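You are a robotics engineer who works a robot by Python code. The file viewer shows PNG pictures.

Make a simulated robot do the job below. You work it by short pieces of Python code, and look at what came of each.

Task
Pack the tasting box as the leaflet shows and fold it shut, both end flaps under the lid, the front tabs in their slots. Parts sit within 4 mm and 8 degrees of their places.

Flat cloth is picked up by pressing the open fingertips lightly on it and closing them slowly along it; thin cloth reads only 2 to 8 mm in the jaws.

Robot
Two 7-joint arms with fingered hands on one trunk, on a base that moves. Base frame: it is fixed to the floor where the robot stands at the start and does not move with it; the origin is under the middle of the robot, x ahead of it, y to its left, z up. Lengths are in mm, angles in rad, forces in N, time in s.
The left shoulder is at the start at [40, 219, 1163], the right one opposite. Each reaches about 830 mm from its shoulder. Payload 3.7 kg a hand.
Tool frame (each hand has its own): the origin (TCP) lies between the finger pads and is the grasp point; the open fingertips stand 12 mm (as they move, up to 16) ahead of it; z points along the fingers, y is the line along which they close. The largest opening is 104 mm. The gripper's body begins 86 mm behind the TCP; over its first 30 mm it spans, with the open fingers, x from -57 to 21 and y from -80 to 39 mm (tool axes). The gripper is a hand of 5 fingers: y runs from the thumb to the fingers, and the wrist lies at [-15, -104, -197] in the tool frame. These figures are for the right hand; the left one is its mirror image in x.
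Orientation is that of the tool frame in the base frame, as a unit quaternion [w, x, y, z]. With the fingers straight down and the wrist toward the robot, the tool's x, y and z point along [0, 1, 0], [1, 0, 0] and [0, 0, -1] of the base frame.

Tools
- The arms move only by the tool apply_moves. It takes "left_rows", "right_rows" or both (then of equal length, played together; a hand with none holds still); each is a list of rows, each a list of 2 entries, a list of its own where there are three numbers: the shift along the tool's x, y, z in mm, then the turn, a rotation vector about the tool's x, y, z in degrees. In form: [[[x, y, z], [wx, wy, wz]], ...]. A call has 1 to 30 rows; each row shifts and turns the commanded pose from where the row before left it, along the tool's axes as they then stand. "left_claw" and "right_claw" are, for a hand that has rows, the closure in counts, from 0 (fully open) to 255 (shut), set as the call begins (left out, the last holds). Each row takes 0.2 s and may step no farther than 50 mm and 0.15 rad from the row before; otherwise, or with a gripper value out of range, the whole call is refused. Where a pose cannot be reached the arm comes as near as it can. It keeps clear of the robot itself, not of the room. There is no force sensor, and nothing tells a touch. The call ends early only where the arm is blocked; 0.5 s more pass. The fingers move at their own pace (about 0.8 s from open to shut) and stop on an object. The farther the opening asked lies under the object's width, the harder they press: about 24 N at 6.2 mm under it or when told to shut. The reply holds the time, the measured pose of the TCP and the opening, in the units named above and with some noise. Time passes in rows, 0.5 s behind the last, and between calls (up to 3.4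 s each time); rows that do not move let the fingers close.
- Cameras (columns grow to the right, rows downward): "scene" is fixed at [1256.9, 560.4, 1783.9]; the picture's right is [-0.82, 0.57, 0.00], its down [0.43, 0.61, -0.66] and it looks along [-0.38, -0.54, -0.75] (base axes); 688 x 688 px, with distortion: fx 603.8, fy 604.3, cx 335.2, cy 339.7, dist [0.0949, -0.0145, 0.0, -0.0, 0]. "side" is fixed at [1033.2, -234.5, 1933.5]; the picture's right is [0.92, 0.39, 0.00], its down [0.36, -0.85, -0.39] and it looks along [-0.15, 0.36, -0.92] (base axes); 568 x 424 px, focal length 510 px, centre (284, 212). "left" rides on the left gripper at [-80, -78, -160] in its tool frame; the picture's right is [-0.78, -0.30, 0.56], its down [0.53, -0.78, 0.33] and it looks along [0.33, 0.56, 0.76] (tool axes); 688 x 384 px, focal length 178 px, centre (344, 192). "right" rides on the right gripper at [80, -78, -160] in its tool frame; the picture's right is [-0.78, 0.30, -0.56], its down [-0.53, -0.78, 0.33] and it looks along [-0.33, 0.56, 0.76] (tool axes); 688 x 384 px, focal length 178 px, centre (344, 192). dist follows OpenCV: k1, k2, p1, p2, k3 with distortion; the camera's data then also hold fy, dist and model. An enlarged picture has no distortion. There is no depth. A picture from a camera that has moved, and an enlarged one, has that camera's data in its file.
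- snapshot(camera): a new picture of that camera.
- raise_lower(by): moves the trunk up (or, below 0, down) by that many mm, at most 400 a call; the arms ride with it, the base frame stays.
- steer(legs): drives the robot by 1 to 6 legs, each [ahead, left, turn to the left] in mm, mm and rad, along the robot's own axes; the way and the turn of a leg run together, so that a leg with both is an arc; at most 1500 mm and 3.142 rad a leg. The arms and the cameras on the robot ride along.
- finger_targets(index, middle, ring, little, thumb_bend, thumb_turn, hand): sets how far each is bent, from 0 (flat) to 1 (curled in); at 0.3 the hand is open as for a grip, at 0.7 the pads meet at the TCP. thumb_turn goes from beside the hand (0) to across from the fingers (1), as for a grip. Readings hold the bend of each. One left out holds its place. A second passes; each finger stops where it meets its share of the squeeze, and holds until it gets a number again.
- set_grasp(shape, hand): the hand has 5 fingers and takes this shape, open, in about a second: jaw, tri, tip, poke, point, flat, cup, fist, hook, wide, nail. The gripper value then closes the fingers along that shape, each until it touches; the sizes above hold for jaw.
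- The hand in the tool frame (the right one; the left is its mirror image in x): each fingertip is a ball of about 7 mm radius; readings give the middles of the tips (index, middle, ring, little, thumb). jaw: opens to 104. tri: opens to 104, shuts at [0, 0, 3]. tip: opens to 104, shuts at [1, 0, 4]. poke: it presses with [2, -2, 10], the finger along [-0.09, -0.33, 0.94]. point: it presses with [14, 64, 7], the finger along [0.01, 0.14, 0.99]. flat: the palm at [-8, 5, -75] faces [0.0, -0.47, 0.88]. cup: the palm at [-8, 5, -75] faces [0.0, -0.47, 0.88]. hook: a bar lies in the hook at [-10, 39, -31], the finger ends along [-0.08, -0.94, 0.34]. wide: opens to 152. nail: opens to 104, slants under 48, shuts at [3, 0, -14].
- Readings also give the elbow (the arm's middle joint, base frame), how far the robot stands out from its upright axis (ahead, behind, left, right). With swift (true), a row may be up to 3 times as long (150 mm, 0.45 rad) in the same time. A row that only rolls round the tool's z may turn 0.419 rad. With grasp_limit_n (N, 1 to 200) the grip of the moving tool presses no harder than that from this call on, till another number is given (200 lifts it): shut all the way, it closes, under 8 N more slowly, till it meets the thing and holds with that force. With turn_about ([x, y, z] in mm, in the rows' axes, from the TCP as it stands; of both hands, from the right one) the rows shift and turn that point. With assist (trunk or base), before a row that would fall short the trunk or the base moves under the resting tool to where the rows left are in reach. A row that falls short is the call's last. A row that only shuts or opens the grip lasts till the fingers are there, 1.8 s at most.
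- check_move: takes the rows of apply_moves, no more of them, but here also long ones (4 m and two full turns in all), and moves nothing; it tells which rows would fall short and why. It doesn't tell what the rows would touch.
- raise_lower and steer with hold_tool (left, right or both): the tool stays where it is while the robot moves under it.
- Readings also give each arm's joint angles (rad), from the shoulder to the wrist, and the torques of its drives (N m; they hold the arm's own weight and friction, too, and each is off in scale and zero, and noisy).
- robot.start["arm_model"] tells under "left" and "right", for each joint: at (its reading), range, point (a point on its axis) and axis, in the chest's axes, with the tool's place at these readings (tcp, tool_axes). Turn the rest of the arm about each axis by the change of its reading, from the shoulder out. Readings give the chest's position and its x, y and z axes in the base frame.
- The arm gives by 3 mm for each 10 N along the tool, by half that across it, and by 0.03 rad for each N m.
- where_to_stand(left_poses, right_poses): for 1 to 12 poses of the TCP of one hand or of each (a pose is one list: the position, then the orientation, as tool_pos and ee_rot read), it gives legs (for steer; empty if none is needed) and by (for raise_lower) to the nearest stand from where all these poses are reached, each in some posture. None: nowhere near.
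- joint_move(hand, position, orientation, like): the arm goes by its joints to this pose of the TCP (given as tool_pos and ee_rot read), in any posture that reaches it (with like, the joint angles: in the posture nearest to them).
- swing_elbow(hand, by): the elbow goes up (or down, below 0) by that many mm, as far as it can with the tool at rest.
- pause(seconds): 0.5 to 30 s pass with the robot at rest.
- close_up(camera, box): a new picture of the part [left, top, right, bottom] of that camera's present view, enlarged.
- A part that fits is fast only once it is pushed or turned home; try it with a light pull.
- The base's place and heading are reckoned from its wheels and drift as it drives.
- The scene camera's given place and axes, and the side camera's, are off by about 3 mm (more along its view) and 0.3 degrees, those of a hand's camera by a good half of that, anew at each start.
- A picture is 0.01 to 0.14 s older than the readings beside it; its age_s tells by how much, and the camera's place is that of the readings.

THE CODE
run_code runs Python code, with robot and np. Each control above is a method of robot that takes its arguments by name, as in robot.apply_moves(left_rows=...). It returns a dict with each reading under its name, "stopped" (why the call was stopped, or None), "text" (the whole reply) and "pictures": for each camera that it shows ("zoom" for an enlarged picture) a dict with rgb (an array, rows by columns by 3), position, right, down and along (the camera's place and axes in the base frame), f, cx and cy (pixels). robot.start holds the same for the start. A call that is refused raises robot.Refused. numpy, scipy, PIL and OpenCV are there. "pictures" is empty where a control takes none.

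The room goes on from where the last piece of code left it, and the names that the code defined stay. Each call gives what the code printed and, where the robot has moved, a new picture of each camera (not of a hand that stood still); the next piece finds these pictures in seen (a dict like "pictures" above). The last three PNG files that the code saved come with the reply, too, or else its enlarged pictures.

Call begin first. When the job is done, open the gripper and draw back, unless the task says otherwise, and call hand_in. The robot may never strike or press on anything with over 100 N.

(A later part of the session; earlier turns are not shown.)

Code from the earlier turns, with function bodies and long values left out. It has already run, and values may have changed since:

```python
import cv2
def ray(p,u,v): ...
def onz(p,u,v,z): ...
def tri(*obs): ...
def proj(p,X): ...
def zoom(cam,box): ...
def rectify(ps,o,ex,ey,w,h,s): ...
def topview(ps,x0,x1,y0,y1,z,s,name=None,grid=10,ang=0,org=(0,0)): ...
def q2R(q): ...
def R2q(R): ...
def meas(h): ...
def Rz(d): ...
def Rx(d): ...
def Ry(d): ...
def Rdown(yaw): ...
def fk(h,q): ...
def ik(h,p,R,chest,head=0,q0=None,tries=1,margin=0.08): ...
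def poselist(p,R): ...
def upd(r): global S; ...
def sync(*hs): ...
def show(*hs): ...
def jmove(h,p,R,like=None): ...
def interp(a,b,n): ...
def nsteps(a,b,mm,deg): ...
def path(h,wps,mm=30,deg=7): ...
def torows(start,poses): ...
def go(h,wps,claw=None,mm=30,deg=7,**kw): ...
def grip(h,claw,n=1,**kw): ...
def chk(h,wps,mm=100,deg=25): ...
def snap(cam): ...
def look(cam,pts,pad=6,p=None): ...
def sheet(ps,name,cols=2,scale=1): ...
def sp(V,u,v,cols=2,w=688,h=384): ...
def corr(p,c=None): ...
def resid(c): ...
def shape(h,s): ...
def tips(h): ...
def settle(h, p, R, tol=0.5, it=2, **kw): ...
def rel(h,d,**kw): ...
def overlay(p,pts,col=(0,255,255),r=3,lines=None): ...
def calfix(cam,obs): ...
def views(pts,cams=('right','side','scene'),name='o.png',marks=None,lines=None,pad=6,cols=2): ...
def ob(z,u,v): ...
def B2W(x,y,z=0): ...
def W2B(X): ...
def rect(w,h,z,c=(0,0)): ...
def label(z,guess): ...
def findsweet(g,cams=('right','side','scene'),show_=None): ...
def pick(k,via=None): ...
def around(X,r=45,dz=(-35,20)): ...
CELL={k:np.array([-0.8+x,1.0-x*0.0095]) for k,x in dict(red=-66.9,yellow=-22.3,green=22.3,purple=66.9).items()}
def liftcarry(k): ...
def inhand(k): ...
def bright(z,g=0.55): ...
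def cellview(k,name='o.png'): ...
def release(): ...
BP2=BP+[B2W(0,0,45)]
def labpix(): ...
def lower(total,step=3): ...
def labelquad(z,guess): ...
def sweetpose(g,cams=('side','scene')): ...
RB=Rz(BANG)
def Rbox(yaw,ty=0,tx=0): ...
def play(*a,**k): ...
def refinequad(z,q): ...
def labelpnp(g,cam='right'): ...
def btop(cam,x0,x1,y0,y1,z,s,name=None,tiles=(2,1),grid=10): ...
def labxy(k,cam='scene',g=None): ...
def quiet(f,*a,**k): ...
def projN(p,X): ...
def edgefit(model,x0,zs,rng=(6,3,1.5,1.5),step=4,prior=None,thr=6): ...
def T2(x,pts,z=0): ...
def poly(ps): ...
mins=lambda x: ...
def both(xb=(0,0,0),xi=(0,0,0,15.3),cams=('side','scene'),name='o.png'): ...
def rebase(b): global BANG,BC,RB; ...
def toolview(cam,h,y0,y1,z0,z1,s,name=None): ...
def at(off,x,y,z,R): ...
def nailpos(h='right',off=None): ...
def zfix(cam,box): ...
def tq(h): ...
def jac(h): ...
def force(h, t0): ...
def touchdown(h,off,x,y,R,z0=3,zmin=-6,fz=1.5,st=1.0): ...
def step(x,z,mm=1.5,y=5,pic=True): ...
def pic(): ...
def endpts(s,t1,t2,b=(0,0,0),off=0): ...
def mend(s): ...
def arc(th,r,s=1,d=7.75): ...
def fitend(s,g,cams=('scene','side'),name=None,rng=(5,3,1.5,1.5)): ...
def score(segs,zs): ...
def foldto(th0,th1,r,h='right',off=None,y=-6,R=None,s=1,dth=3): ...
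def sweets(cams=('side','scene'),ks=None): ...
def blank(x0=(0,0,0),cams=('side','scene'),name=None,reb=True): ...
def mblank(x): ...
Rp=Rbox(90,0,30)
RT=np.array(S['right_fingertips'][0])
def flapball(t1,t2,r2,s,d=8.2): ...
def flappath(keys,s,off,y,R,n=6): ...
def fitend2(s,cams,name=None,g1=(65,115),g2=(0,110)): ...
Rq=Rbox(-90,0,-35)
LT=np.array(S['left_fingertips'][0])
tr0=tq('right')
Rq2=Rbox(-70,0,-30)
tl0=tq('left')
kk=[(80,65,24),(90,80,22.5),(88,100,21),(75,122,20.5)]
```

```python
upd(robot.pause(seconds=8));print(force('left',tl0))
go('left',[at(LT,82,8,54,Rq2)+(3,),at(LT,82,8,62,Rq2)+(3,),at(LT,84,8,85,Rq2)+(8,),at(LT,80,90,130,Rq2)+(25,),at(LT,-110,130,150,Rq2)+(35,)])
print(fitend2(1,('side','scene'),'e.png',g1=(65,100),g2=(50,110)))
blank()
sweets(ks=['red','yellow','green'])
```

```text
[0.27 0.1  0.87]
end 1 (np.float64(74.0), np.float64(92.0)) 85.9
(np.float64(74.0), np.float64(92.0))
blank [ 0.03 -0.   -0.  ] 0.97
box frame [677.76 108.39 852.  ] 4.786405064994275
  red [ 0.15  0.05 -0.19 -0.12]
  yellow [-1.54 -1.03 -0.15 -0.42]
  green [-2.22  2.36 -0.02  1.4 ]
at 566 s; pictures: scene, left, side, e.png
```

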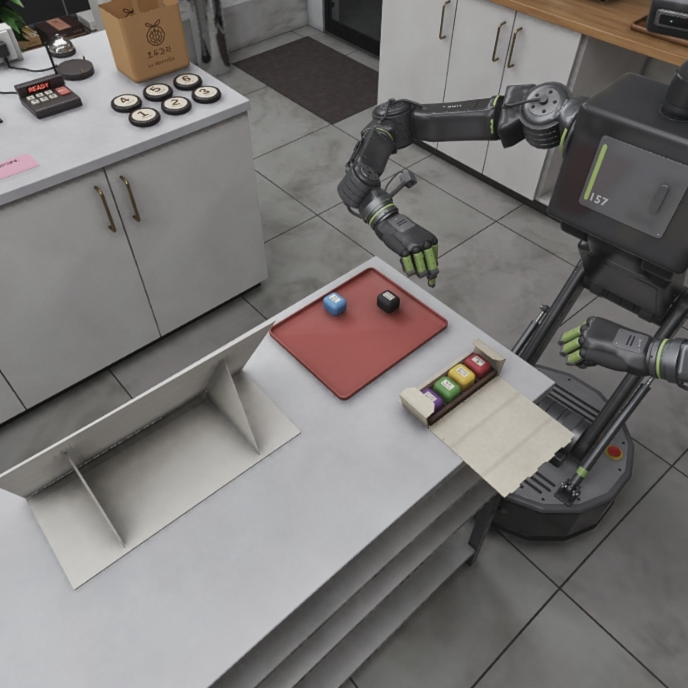

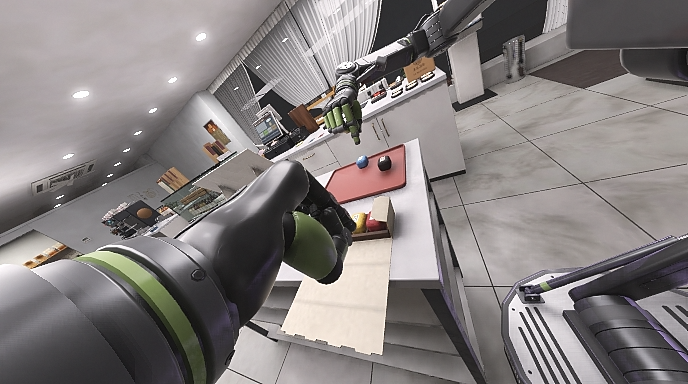

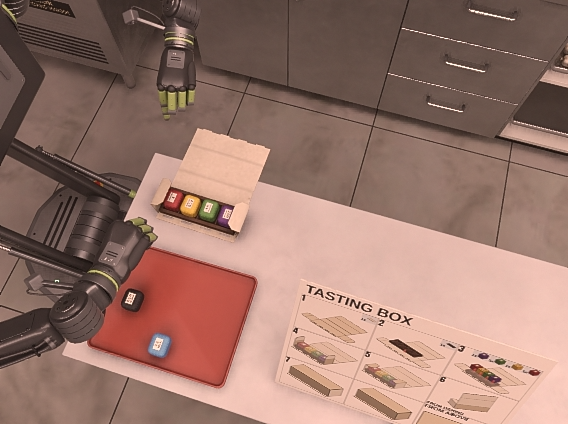

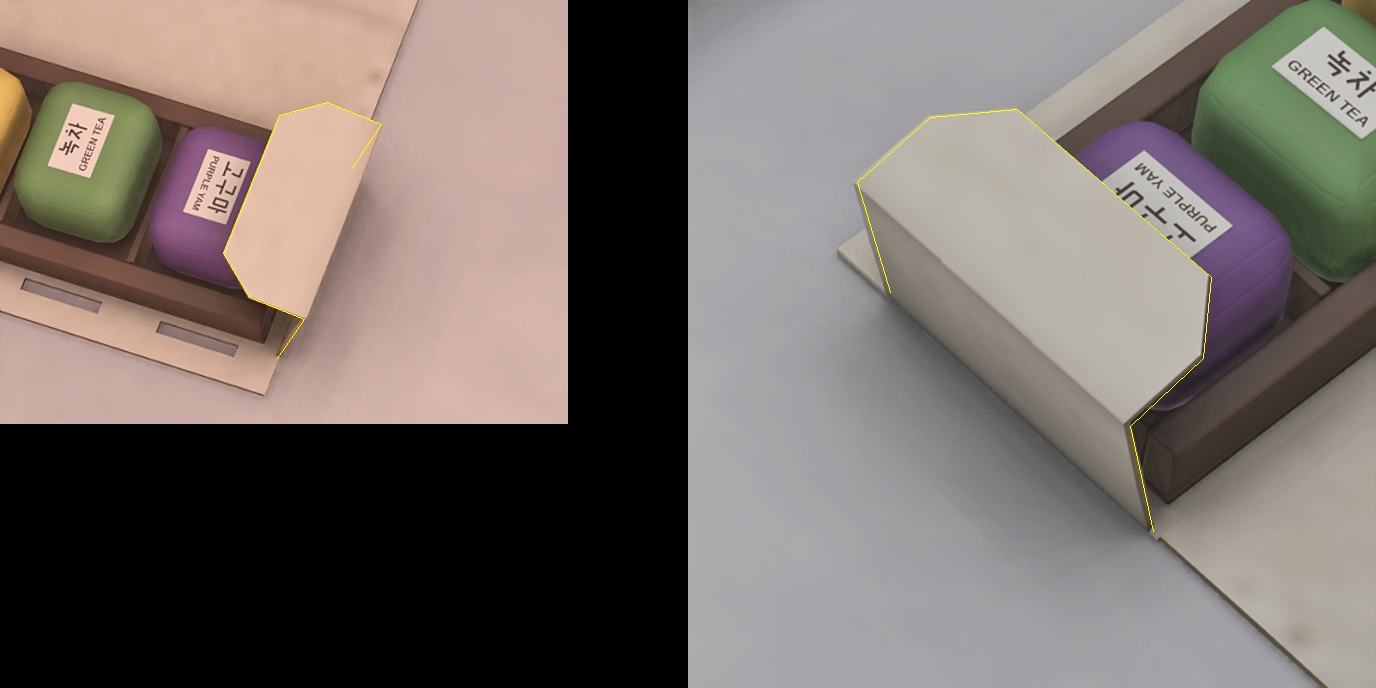

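```python
go('right',[at(RT,-25,-10,95,Rp)+(30,),at(RT,-25,-1,56,Rp)+(12,),at(RT,-25,-1,48,Rp)+(3,)])
tr0=tq('right')
for z in (43,41,39.5,38.5):
    go('right',[at(RT,-25,-1,z,Rp)+(2,)]);f=force('right',tr0);print(z,f,nailpos('right',RT))
    if f[2]>5.5: break
go('left',[at(LT,-40,110,140,Rq2)+(30,),at(LT,100,80,130,Rq2)+(30,),at(LT,128,0,100,Rq2)+(25,),at(LT,126,0,40,Rq2)+(10,)])
tl0=tq('left')
go('left',[at(LT,119,0,39,Rq2)+(3,)])
foldto(76,102,41,'left',LT,0,Rq2,1)
print(nailpos('left',LT),force('left',tl0),force('right',tr0))
print(fitend2(1,('side','left'),'e.png',g1=(85,115),g2=(70,110)))
```

```text
43 [-0.17 -1.34  0.68] [-23.62  -0.62  42.88]
41 [ 0.5  -0.72  1.57] [-22.69  -1.5   42.68]
39.5 [ 0.24 -0.54  3.75] [-23.4   -1.64  41.37]
38.5 [-0.27 -1.14  6.31] [-23.21  -1.76  41.27]
[93.57  0.81 41.82] [-0.12 -0.45 -1.32] [0.35 0.75 6.01]
end 1 (np.float64(103.0), np.float64(94.0)) 62.0
(np.float64(103.0), np.float64(94.0))
at 579 s; pictures: scene, right, left, side, e.png
```

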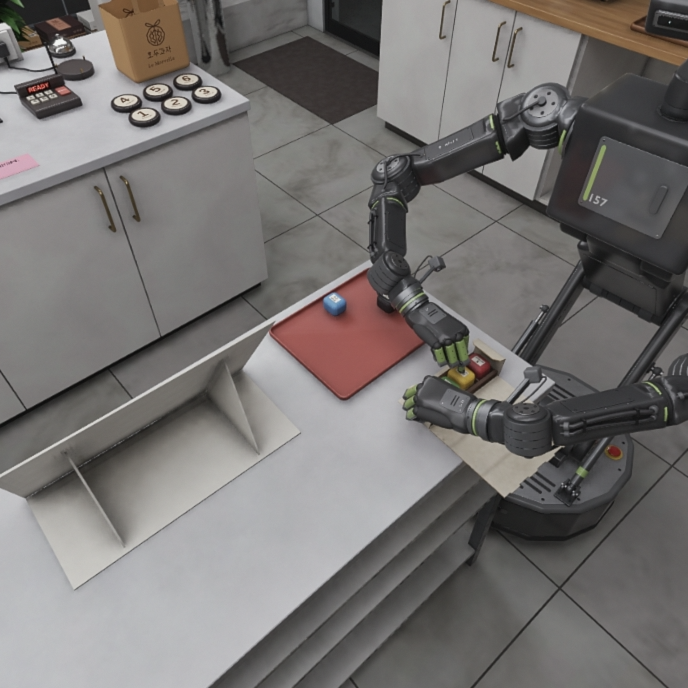

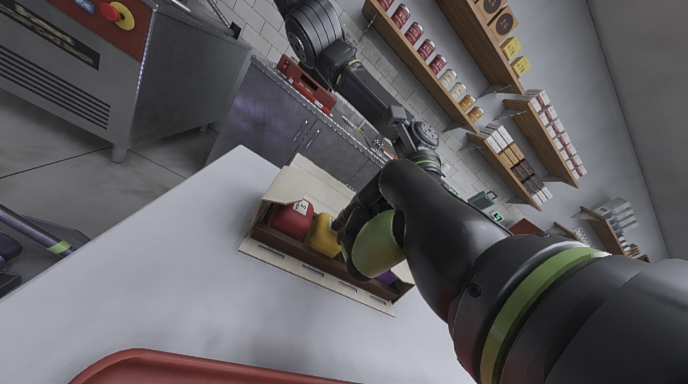

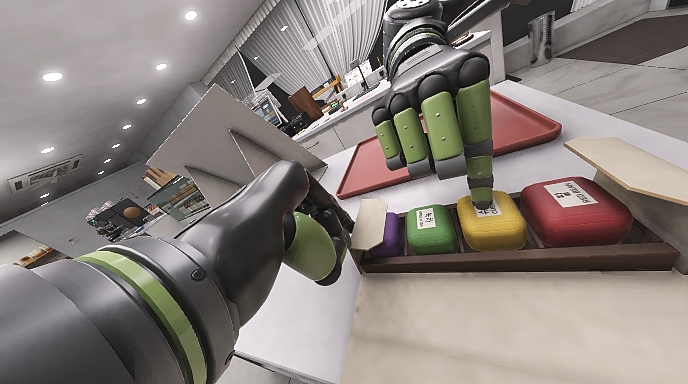

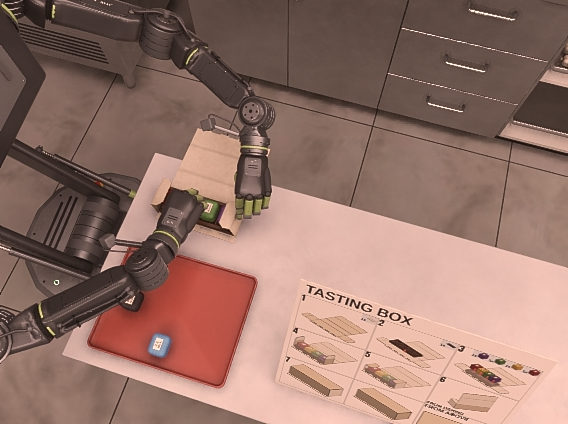

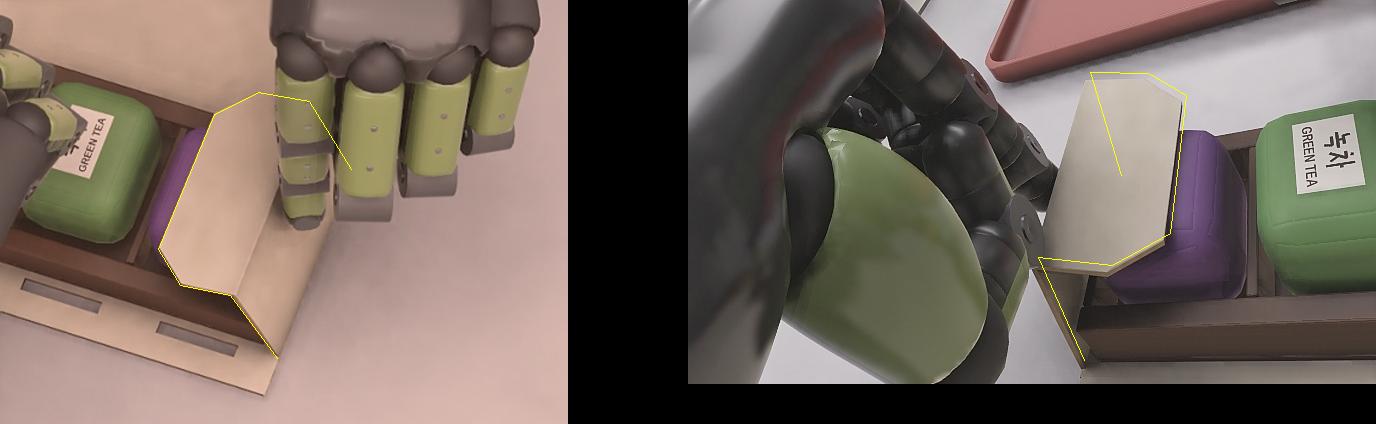

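```python
foldto(102,103.5,41,'left',LT,0,Rq2,1)
upd(robot.pause(seconds=25))
print(fitend2(1,('side','left'),None,g1=(85,115),g2=(70,110)))
foldto(103.5,72,41,'left',LT,0,Rq2,1,dth=5)
go('left',[at(LT,126,0,42,Rq2)+(8,),at(LT,128,0,100,Rq2)+(20,),at(LT,100,80,130,Rq2)+(30,),at(LT,-110,130,150,Rq2)+(35,)])
print(fitend2(1,('side','scene'),'e.png',g1=(65,105),g2=(60,110)))
print(fitend2(-1,('side','scene'),None,g1=(70,100),g2=(50,110)))
```

```text
end 1 (np.float64(100.0), np.float64(94.0)) 65.1
(np.float64(100.0), np.float64(94.0))
end 1 (np.float64(72.5), np.float64(90.0)) 86.6
(np.float64(72.5), np.float64(90.0))
end -1 (np.float64(79.0), np.float64(80.0)) 87.2
(np.float64(79.0), np.float64(80.0))
at 611 s; pictures: scene, left, side, e.png
```

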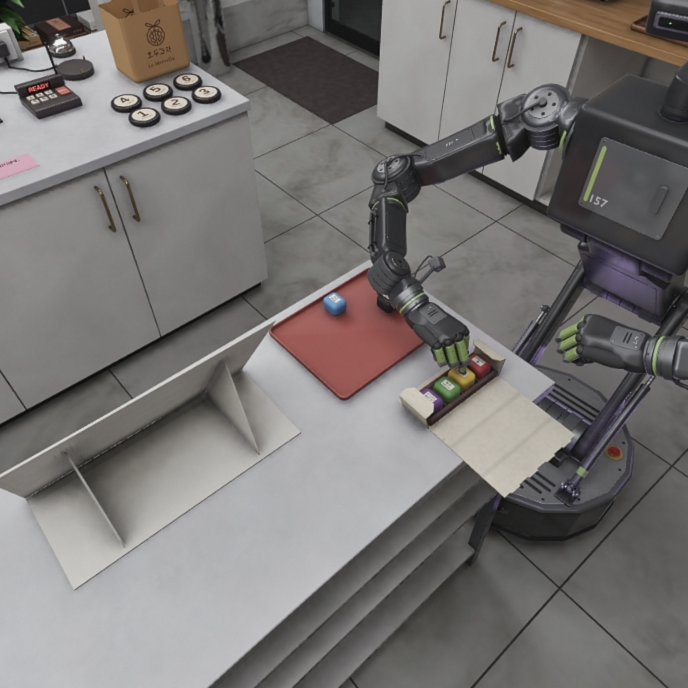

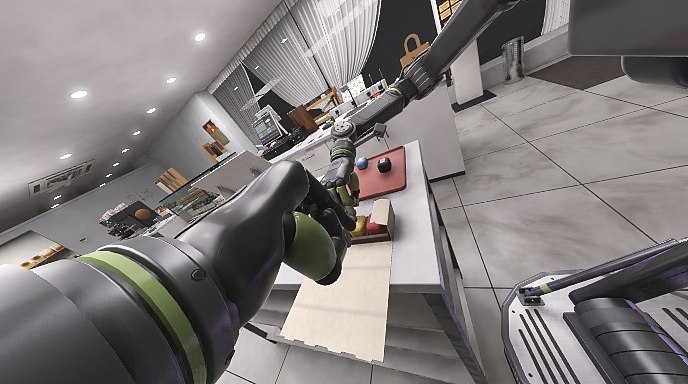

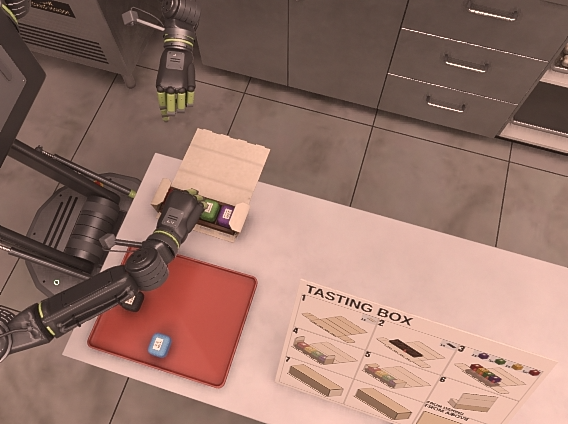

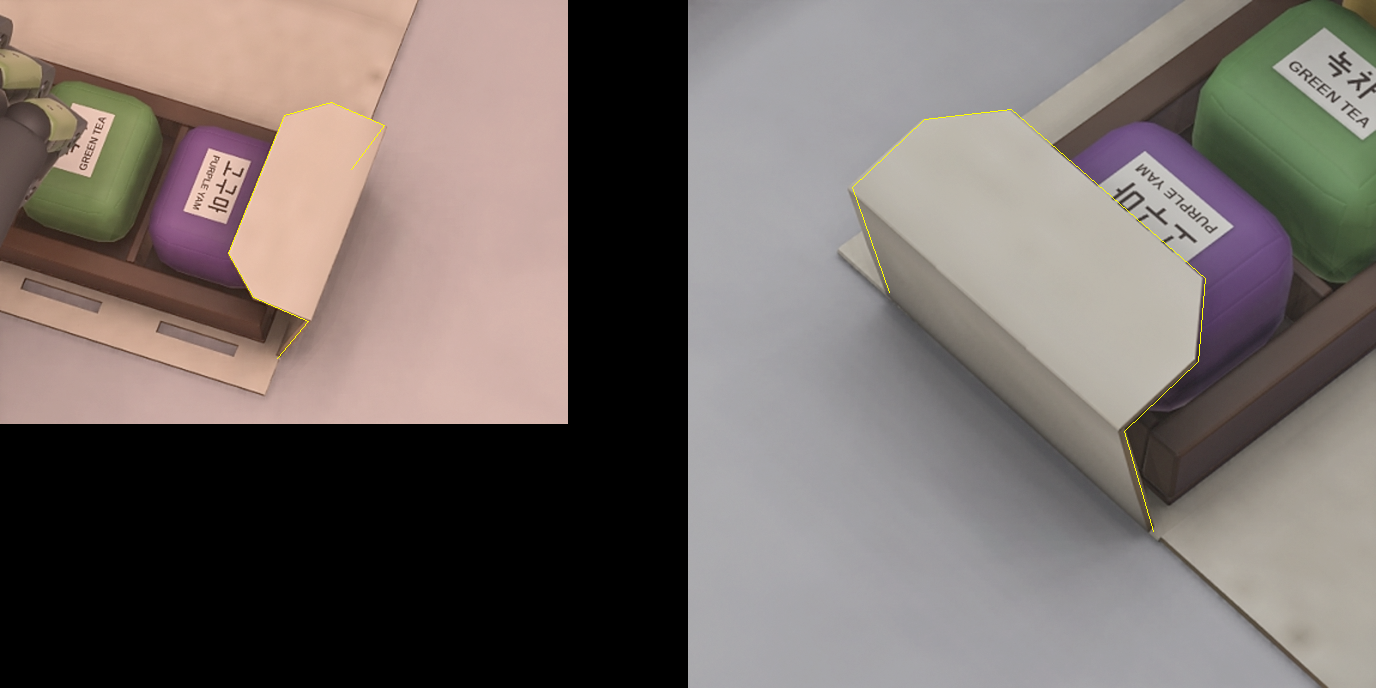

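```python
go('left',[at(LT,-40,110,140,Rq2)+(35,),at(LT,100,80,130,Rq2)+(35,),at(LT,128,4,100,Rq2)+(25,),at(LT,127,4,40,Rq2)+(12,)])
tl0=tq('left')
go('left',[at(LT,119,4,39,Rq2)+(4,)])
foldto(76,103,41,'left',LT,4,Rq2,1,dth=4)
L_=[at(LT,*[arc(t,41,1)[0],4,arc(t,41,1)[1]],Rq2) for t in np.linspace(103,113,6)[1:]]
R_=[at(RT,x,-1,38.7,Rp) for x in np.linspace(-25,-26.5,6)[1:]]
play(left=L_,right=R_)
print(nailpos('left',LT),force('left',tl0),force('right',tr0))
print(fitend2(1,('side','left'),'e.png',g1=(95,120),g2=(60,110)))
```

```text
NOTE: ["left joints allow a turn about the tool's z of: [0.349, -0.524]", "right joints allow a turn about the tool's z of: [0.349, -2.443]"]
[87.88  4.8  40.21] [ 2.14 -0.77 -0.85] [-0.15  0.21  4.54]
end 1 (np.float64(107.0), np.float64(87.0)) 72.9
(np.float64(107.0), np.float64(87.0))
at 620 s; pictures: scene, left, side, e.png
```

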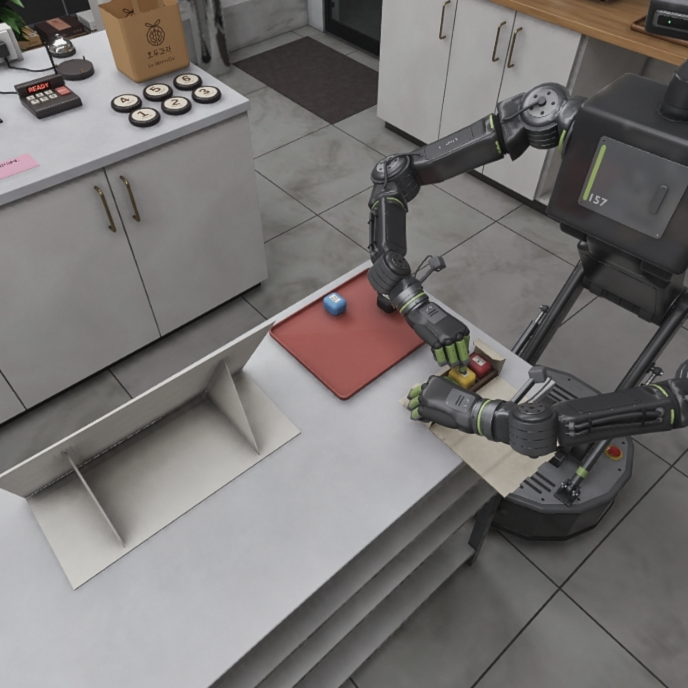

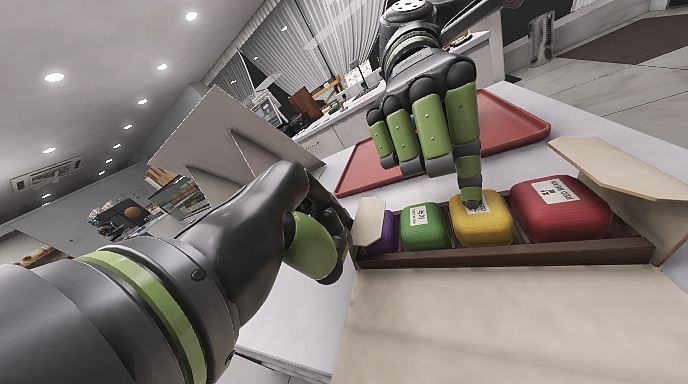

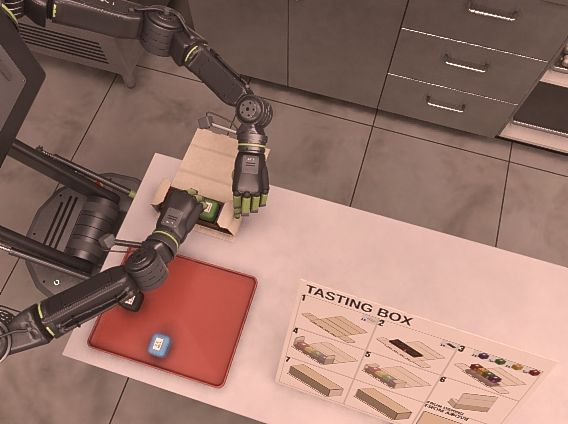

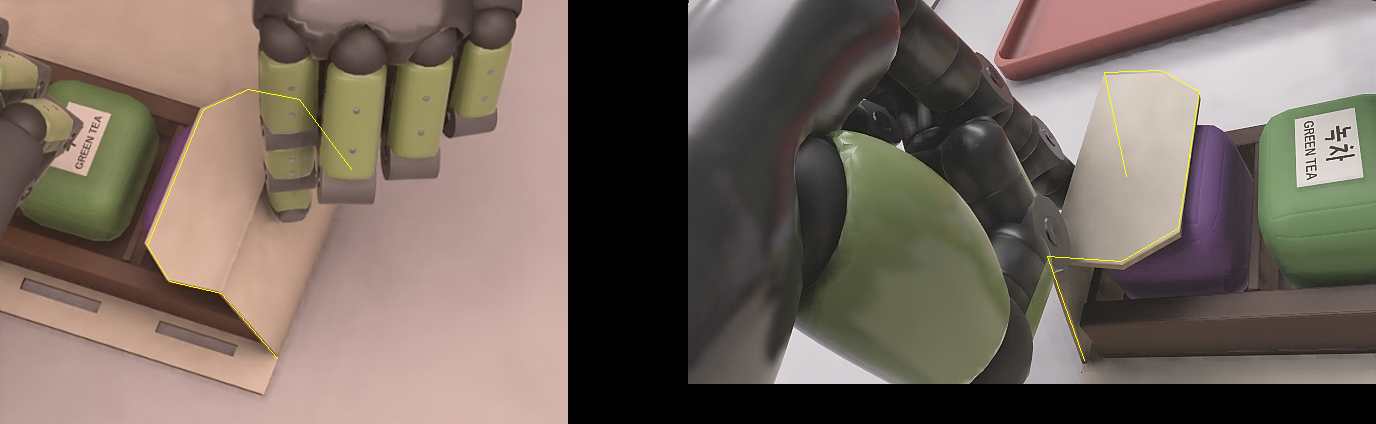

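```python
foldto(113,117,41,'left',LT,4,Rq2,1,dth=2)
print(nailpos('left',LT),force('left',tl0),force('right',tr0))
print(fitend2(1,('side','left'),None,g1=(95,120),g2=(60,110)))
foldto(117,76,41,'left',LT,4,Rq2,1,dth=6)
go('left',[at(LT,126,4,42,Rq2)+(8,),at(LT,128,4,100,Rq2)+(20,),at(LT,100,80,130,Rq2)+(30,),at(LT,-110,130,150,Rq2)+(35,)])
print(fitend2(1,('side','scene'),'e.png',g1=(65,105),g2=(60,110)))
V=views([B2W(-110,-45,0),B2W(-110,45,50),B2W(110,-45,0),B2W(110,45,50),B2W(110,45,0),B2W(-110,-45,50)],cams=('left','side','scene'))
```

```text
[85.22  5.32 38.51] [ 3.03 -1.2  -1.07] [-0.64 -0.15  5.09]
end 1 (np.float64(110.0), np.float64(84.0)) 65.0
(np.float64(110.0), np.float64(84.0))
end 1 (np.float64(75.5), np.float64(84.0)) 96.5
(np.float64(75.5), np.float64(84.0))
at 626 s; pictures: scene, left, side, e.png, o.png
```

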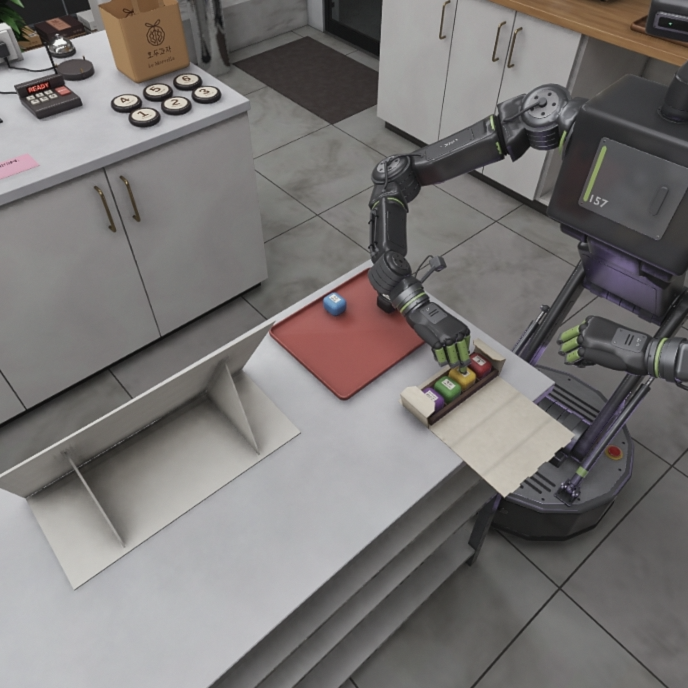

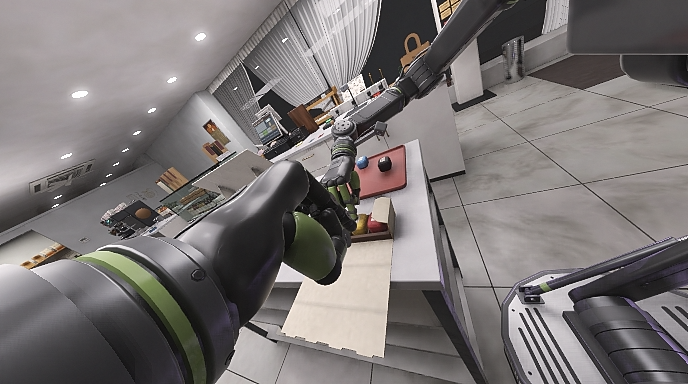

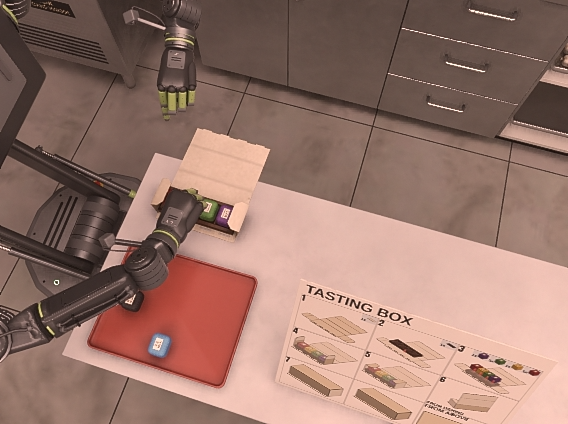

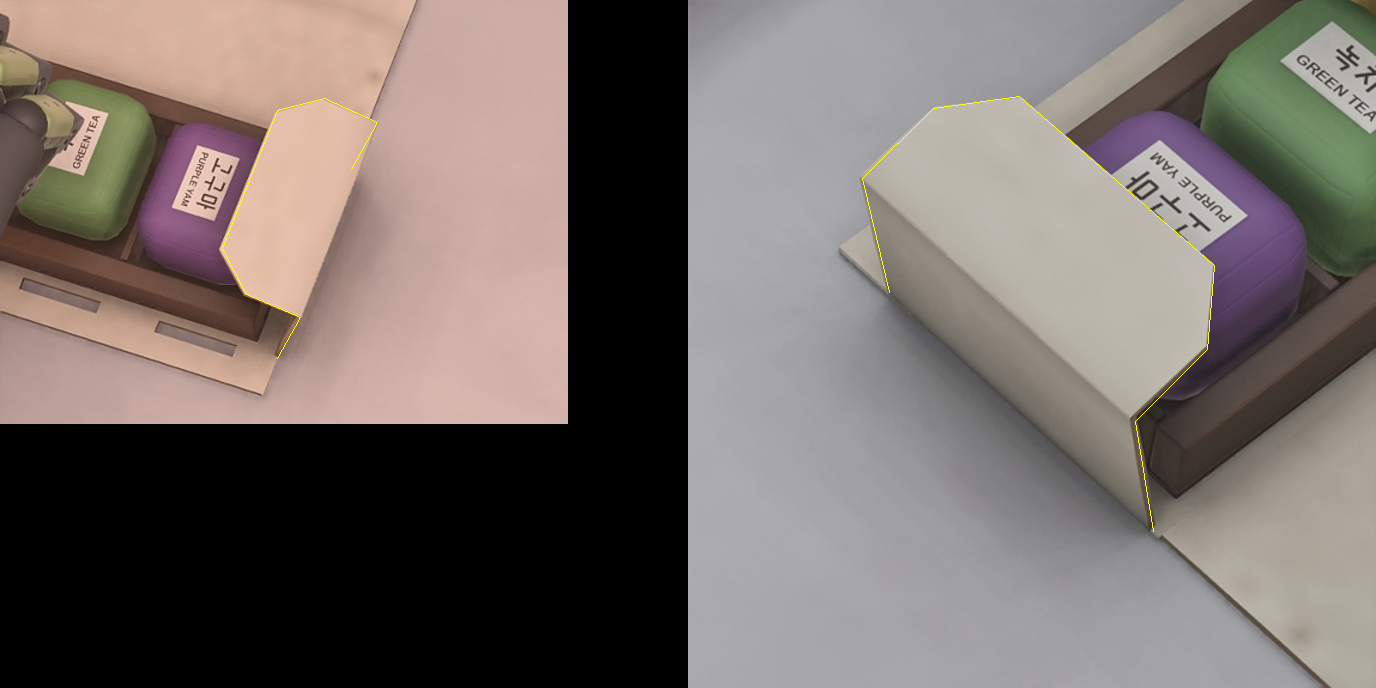

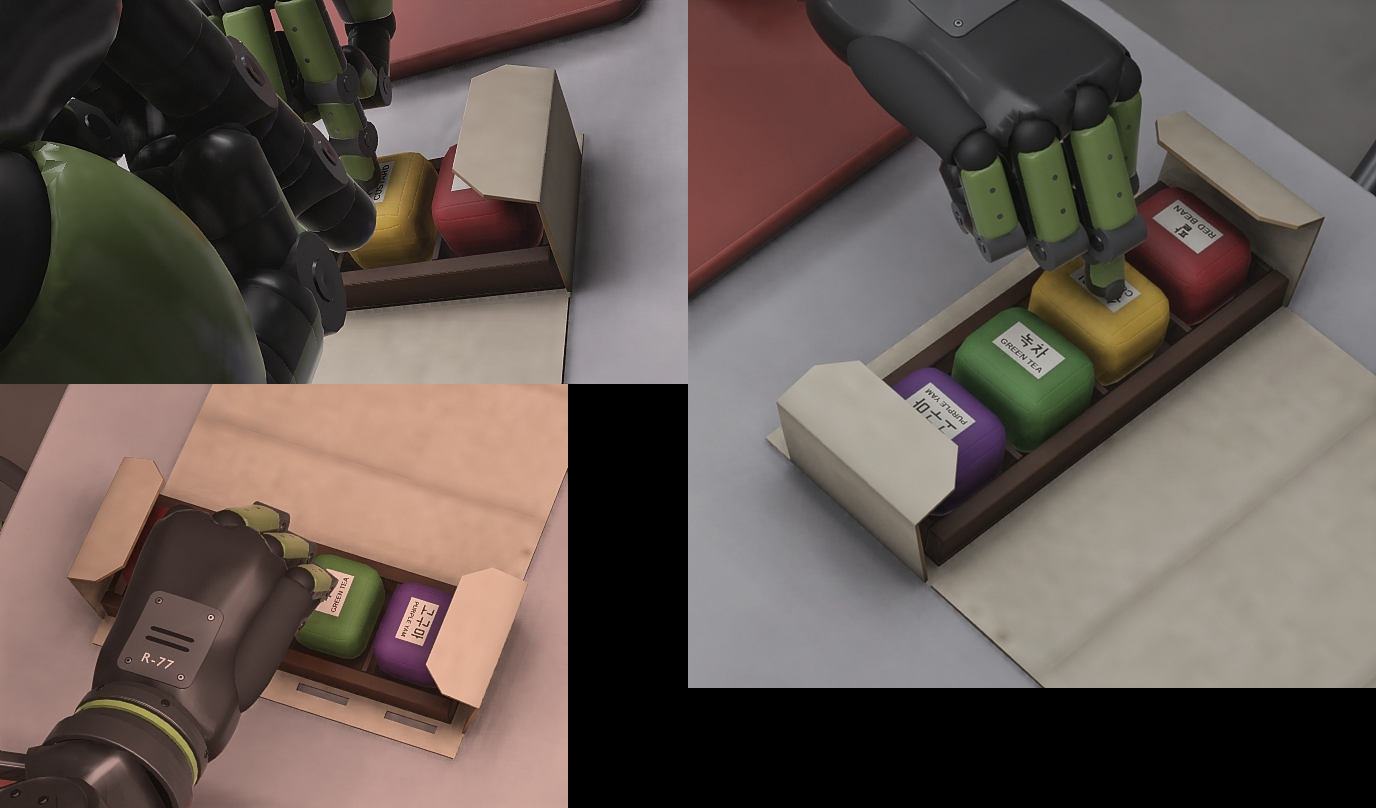

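```python
go('right',[at(RT,-26.5,-1,48,Rp)+(3,),at(RT,-26,-10,90,Rp)+(15,),at(RT,-60,-130,150,Rp)+(30,)])
blank()
sweets()
zz=[look(c,[B2W(-105,-45,0),B2W(-105,45,40),B2W(105,-45,0),B2W(105,45,40),B2W(105,45,0),B2W(-105,-45,40)],3) for c in ('side','scene')]
ideal=[[B2W(x,y,16) for x,y in [(-91,-31.5),(91,-31.5),(91,31.5),(-91,31.5),(-91,-31.5)]]]
sheet([overlay(bright(z,.7),[B2W(*CELL[k],36.7) for k in CELL],lines=ideal) for z in zz],'b.png')
```

```text
blank [-0.42 -0.02 -0.02] 0.94
box frame [677.34 108.33 852.  ] 4.768076443468274
  red [-1.64  0.4  -0.29 -0.52]
  yellow [-2.56 -0.47 -0.14 -0.72]
  green [-3.99  2.49  0.02  0.73]
  purple [10.48  3.49  2.11 12.96]
at 629 s; pictures: scene, right, side, b.png
```

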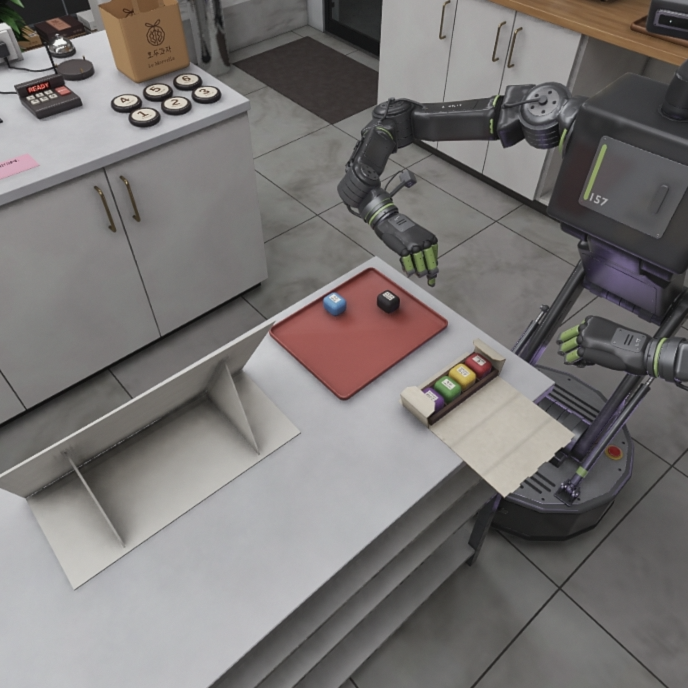

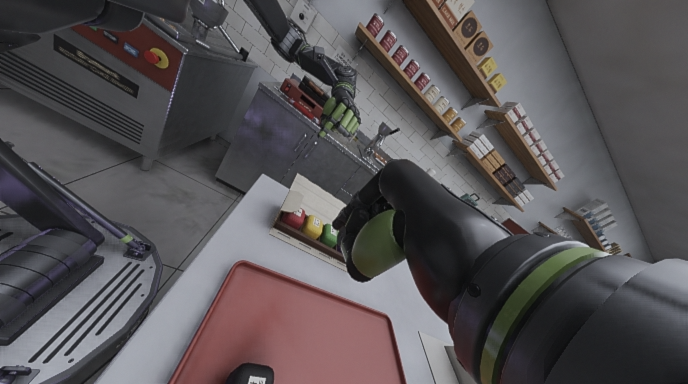

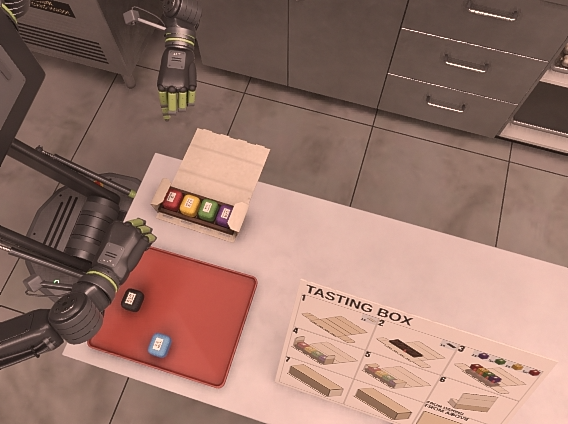

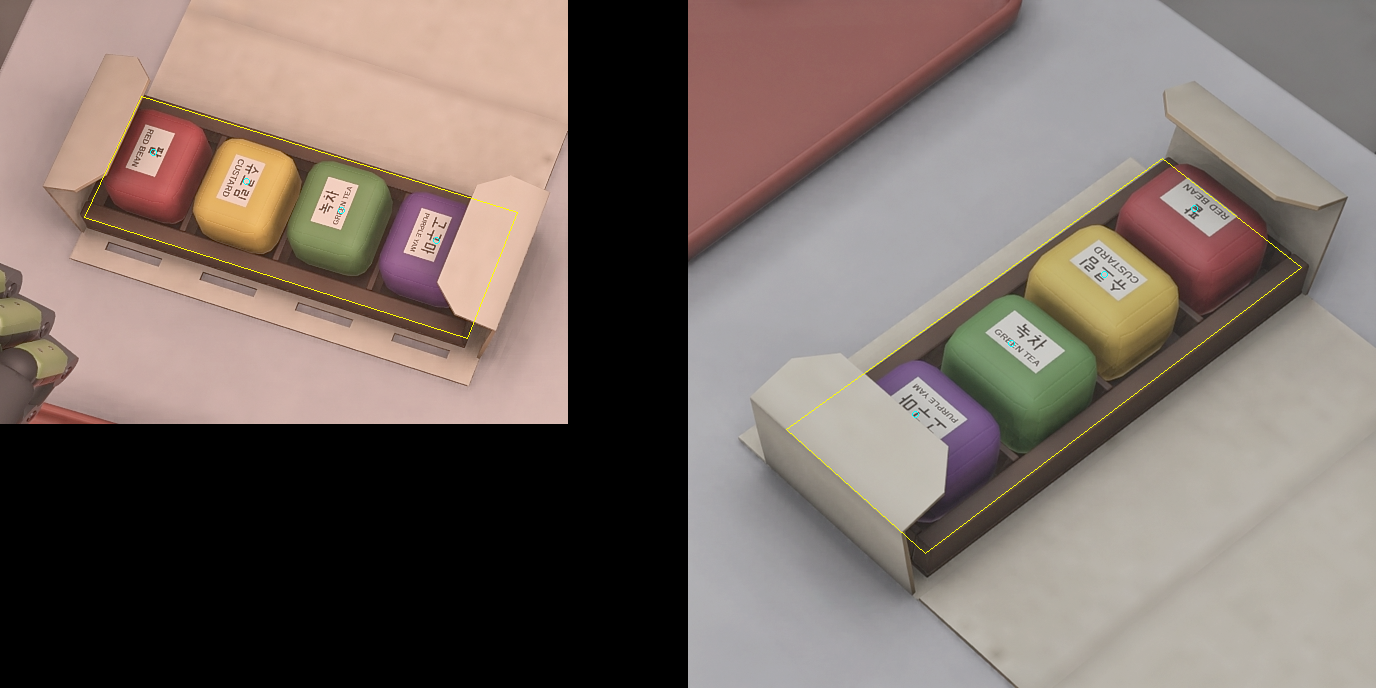

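```python
def lab1(k,cam='side',g=None):
    g=B2W(*CELL[k],36.7) if g is None else g
    z=look(cam,around(g,30,(-10,5)),2);pc=corr(z);im=z['rgb'].astype(float);mn=im.min(2);u,v=proj(pc,g+RB@np.array([-2 if k=='purple' else 2 if k=='red' else 0,0,0]))
    s=np.linalg.norm(proj(pc,g+[0,20,0])-proj(pc,g))
    Y,X=np.mgrid[:im.shape[0],:im.shape[1]];r=np.hypot(X-u,Y-v)
    th=0.78*np.percentile(mn[r<s*0.35],85)
    m=cv2.morphologyEx(((mn>th)&(r<s*1.05)).astype(np.uint8),cv2.MORPH_CLOSE,np.ones((3,3)))
    cs,_=cv2.findContours(m,cv2.RETR_EXTERNAL,cv2.CHAIN_APPROX_NONE)
    c=max(cs,key=lambda c:cv2.pointPolygonTest(cv2.convexHull(c),(float(u),float(v)),True))
    W=np.array([W2B(onz(pc,a+.5,b+.5,g[2]))[:2] for a,b in cv2.convexHull(c)[:,0]],np.float32)
    (cx,cy),(w,h),a=cv2.minAreaRect(W)
    if w>h: w,h,a=h,w,a+90
    a=(a+90)%180-90
    print('  ',k,cam,np.round([cx-CELL[k][0],cy-CELL[k][1]],1),'yaw %.1f size %.1f x %.1f'%(a,w,h));return np.array([cx-CELL[k][0],cy-CELL[k][1],a])
for k in CELL: lab1(k)
zi=[look(c,BP2,4) for c in ('side','scene')]
for x0 in [(-2.7,0.5,0,15.3),(-2.7,1.2,0.5,15.8)]:
    i,e2=edgefit(mins,x0,zi,rng=(1.5,1.2,1.0),prior=(5,5,3,1));print(i,e2)
z1=look('side',[B2W(-100,-45,0),B2W(-100,45,20),B2W(-20,-45,0),B2W(-20,45,20)],2);z2=look('side',[B2W(100,-45,0),B2W(100,45,20),B2W(20,-45,0),B2W(20,45,20)],2)
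z3=look('scene',[B2W(-100,0,0),B2W(-100,45,20),B2W(-50,0,0),B2W(-50,45,0)],2);z4=look('scene',[B2W(100,0,0),B2W(100,45,0),B2W(50,0,20),B2W(50,45,20)],2)
sheet([overlay(bright(z,.6),[],lines=[list(s) for s in mins(i)]) for z in (z1,z2,z3,z4)],'b.png')
```

```text
red side [-1.5  0.3] yaw -0.2 size 13.9 x 22.0
   yellow side [-2.6 -0.5] yaw -0.9 size 14.0 x 22.0
   green side [-4.1  2.5] yaw 1.1 size 14.0 x 22.0
   purple side [-4.7  1.3] yaw -0.1 size 14.1 x 22.1
[ 0.15  0.56 -0.09 16.19] 0.95
[-2.47  0.56 -0.08 16.14] 0.98
at 629 s; pictures: b.png
```

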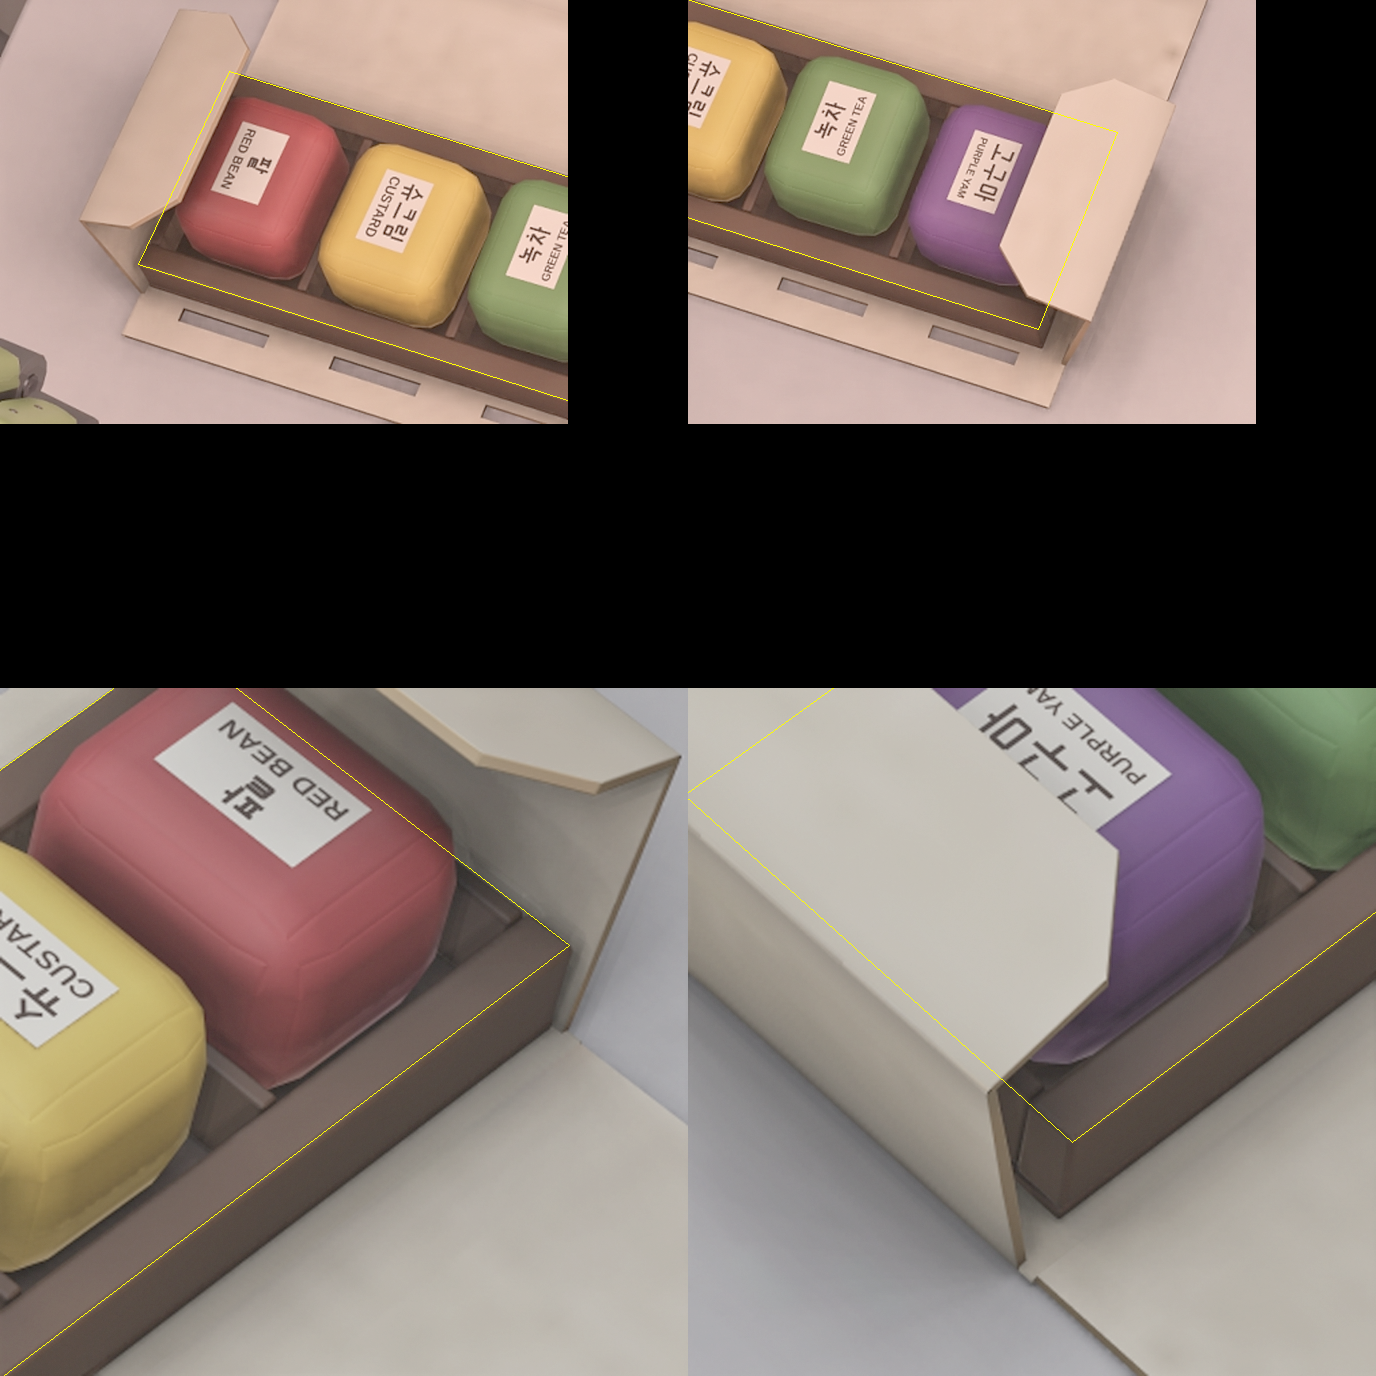

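```python
gx,gy=17,2.5
go('right',[at(RT,gx,-10,95,Rp)+(30,),at(RT,gx,gy,56,Rp)+(12,),at(RT,gx,gy,48,Rp)+(3,)])
tr0=tq('right')
for z in (43,41,39.8):
    go('right',[at(RT,gx,gy,z,Rp)+(2,)]);f=force('right',tr0);print(z,f,nailpos('right',RT))
    if f[2]>4: break
gz=z
go('left',[at(LT,-128,60,120,Rq)+(30,),at(LT,-128,4,95,Rq)+(25,),at(LT,-126,4,40,Rq)+(12,)])
tl0=tq('left')
go('left',[at(LT,-116,4,40,Rq)+(4,)])
foldto(80,92,41,'left',LT,4,Rq,-1,dth=4)
L_=[at(LT,*[arc(t,41,-1)[0],4,arc(t,41,-1)[1]],Rq) for t in np.linspace(92,103,7)[1:]]
R_=[at(RT,gx+3.5*t,gy-1.5*t,gz,Rp) for t in np.linspace(0,1,7)[1:]]
play(left=L_,right=R_)
print(nailpos('left',LT),force('left',tl0),force('right',tr0))
print(fitend2(-1,('side','scene'),'e.png',g1=(90,115),g2=(60,100)))
lab1('purple')
```

```text
43 [ 0.68 -0.75  0.29] [19.16  1.98 43.17]
41 [0.28 0.5  2.69] [19.78  0.92 42.27]
39.8 [ 0.41 -0.24  5.12] [19.69  1.23 41.88]
NOTE: ["left joints allow a turn about the tool's z of: [2.443, -0.349]", "right joints allow a turn about the tool's z of: [0.524, -2.094]"]
[-94.81   3.54  39.76] [-2.03 -0.93 -1.23] [ 0.71 -0.62  3.87]
end -1 (np.float64(100.5), np.float64(78.0)) 73.8
(np.float64(100.5), np.float64(78.0))
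   purple side [1.2 3.3] yaw -0.2 size 11.5 x 22.2
at 641 s; pictures: scene, right, left, side, e.png
```

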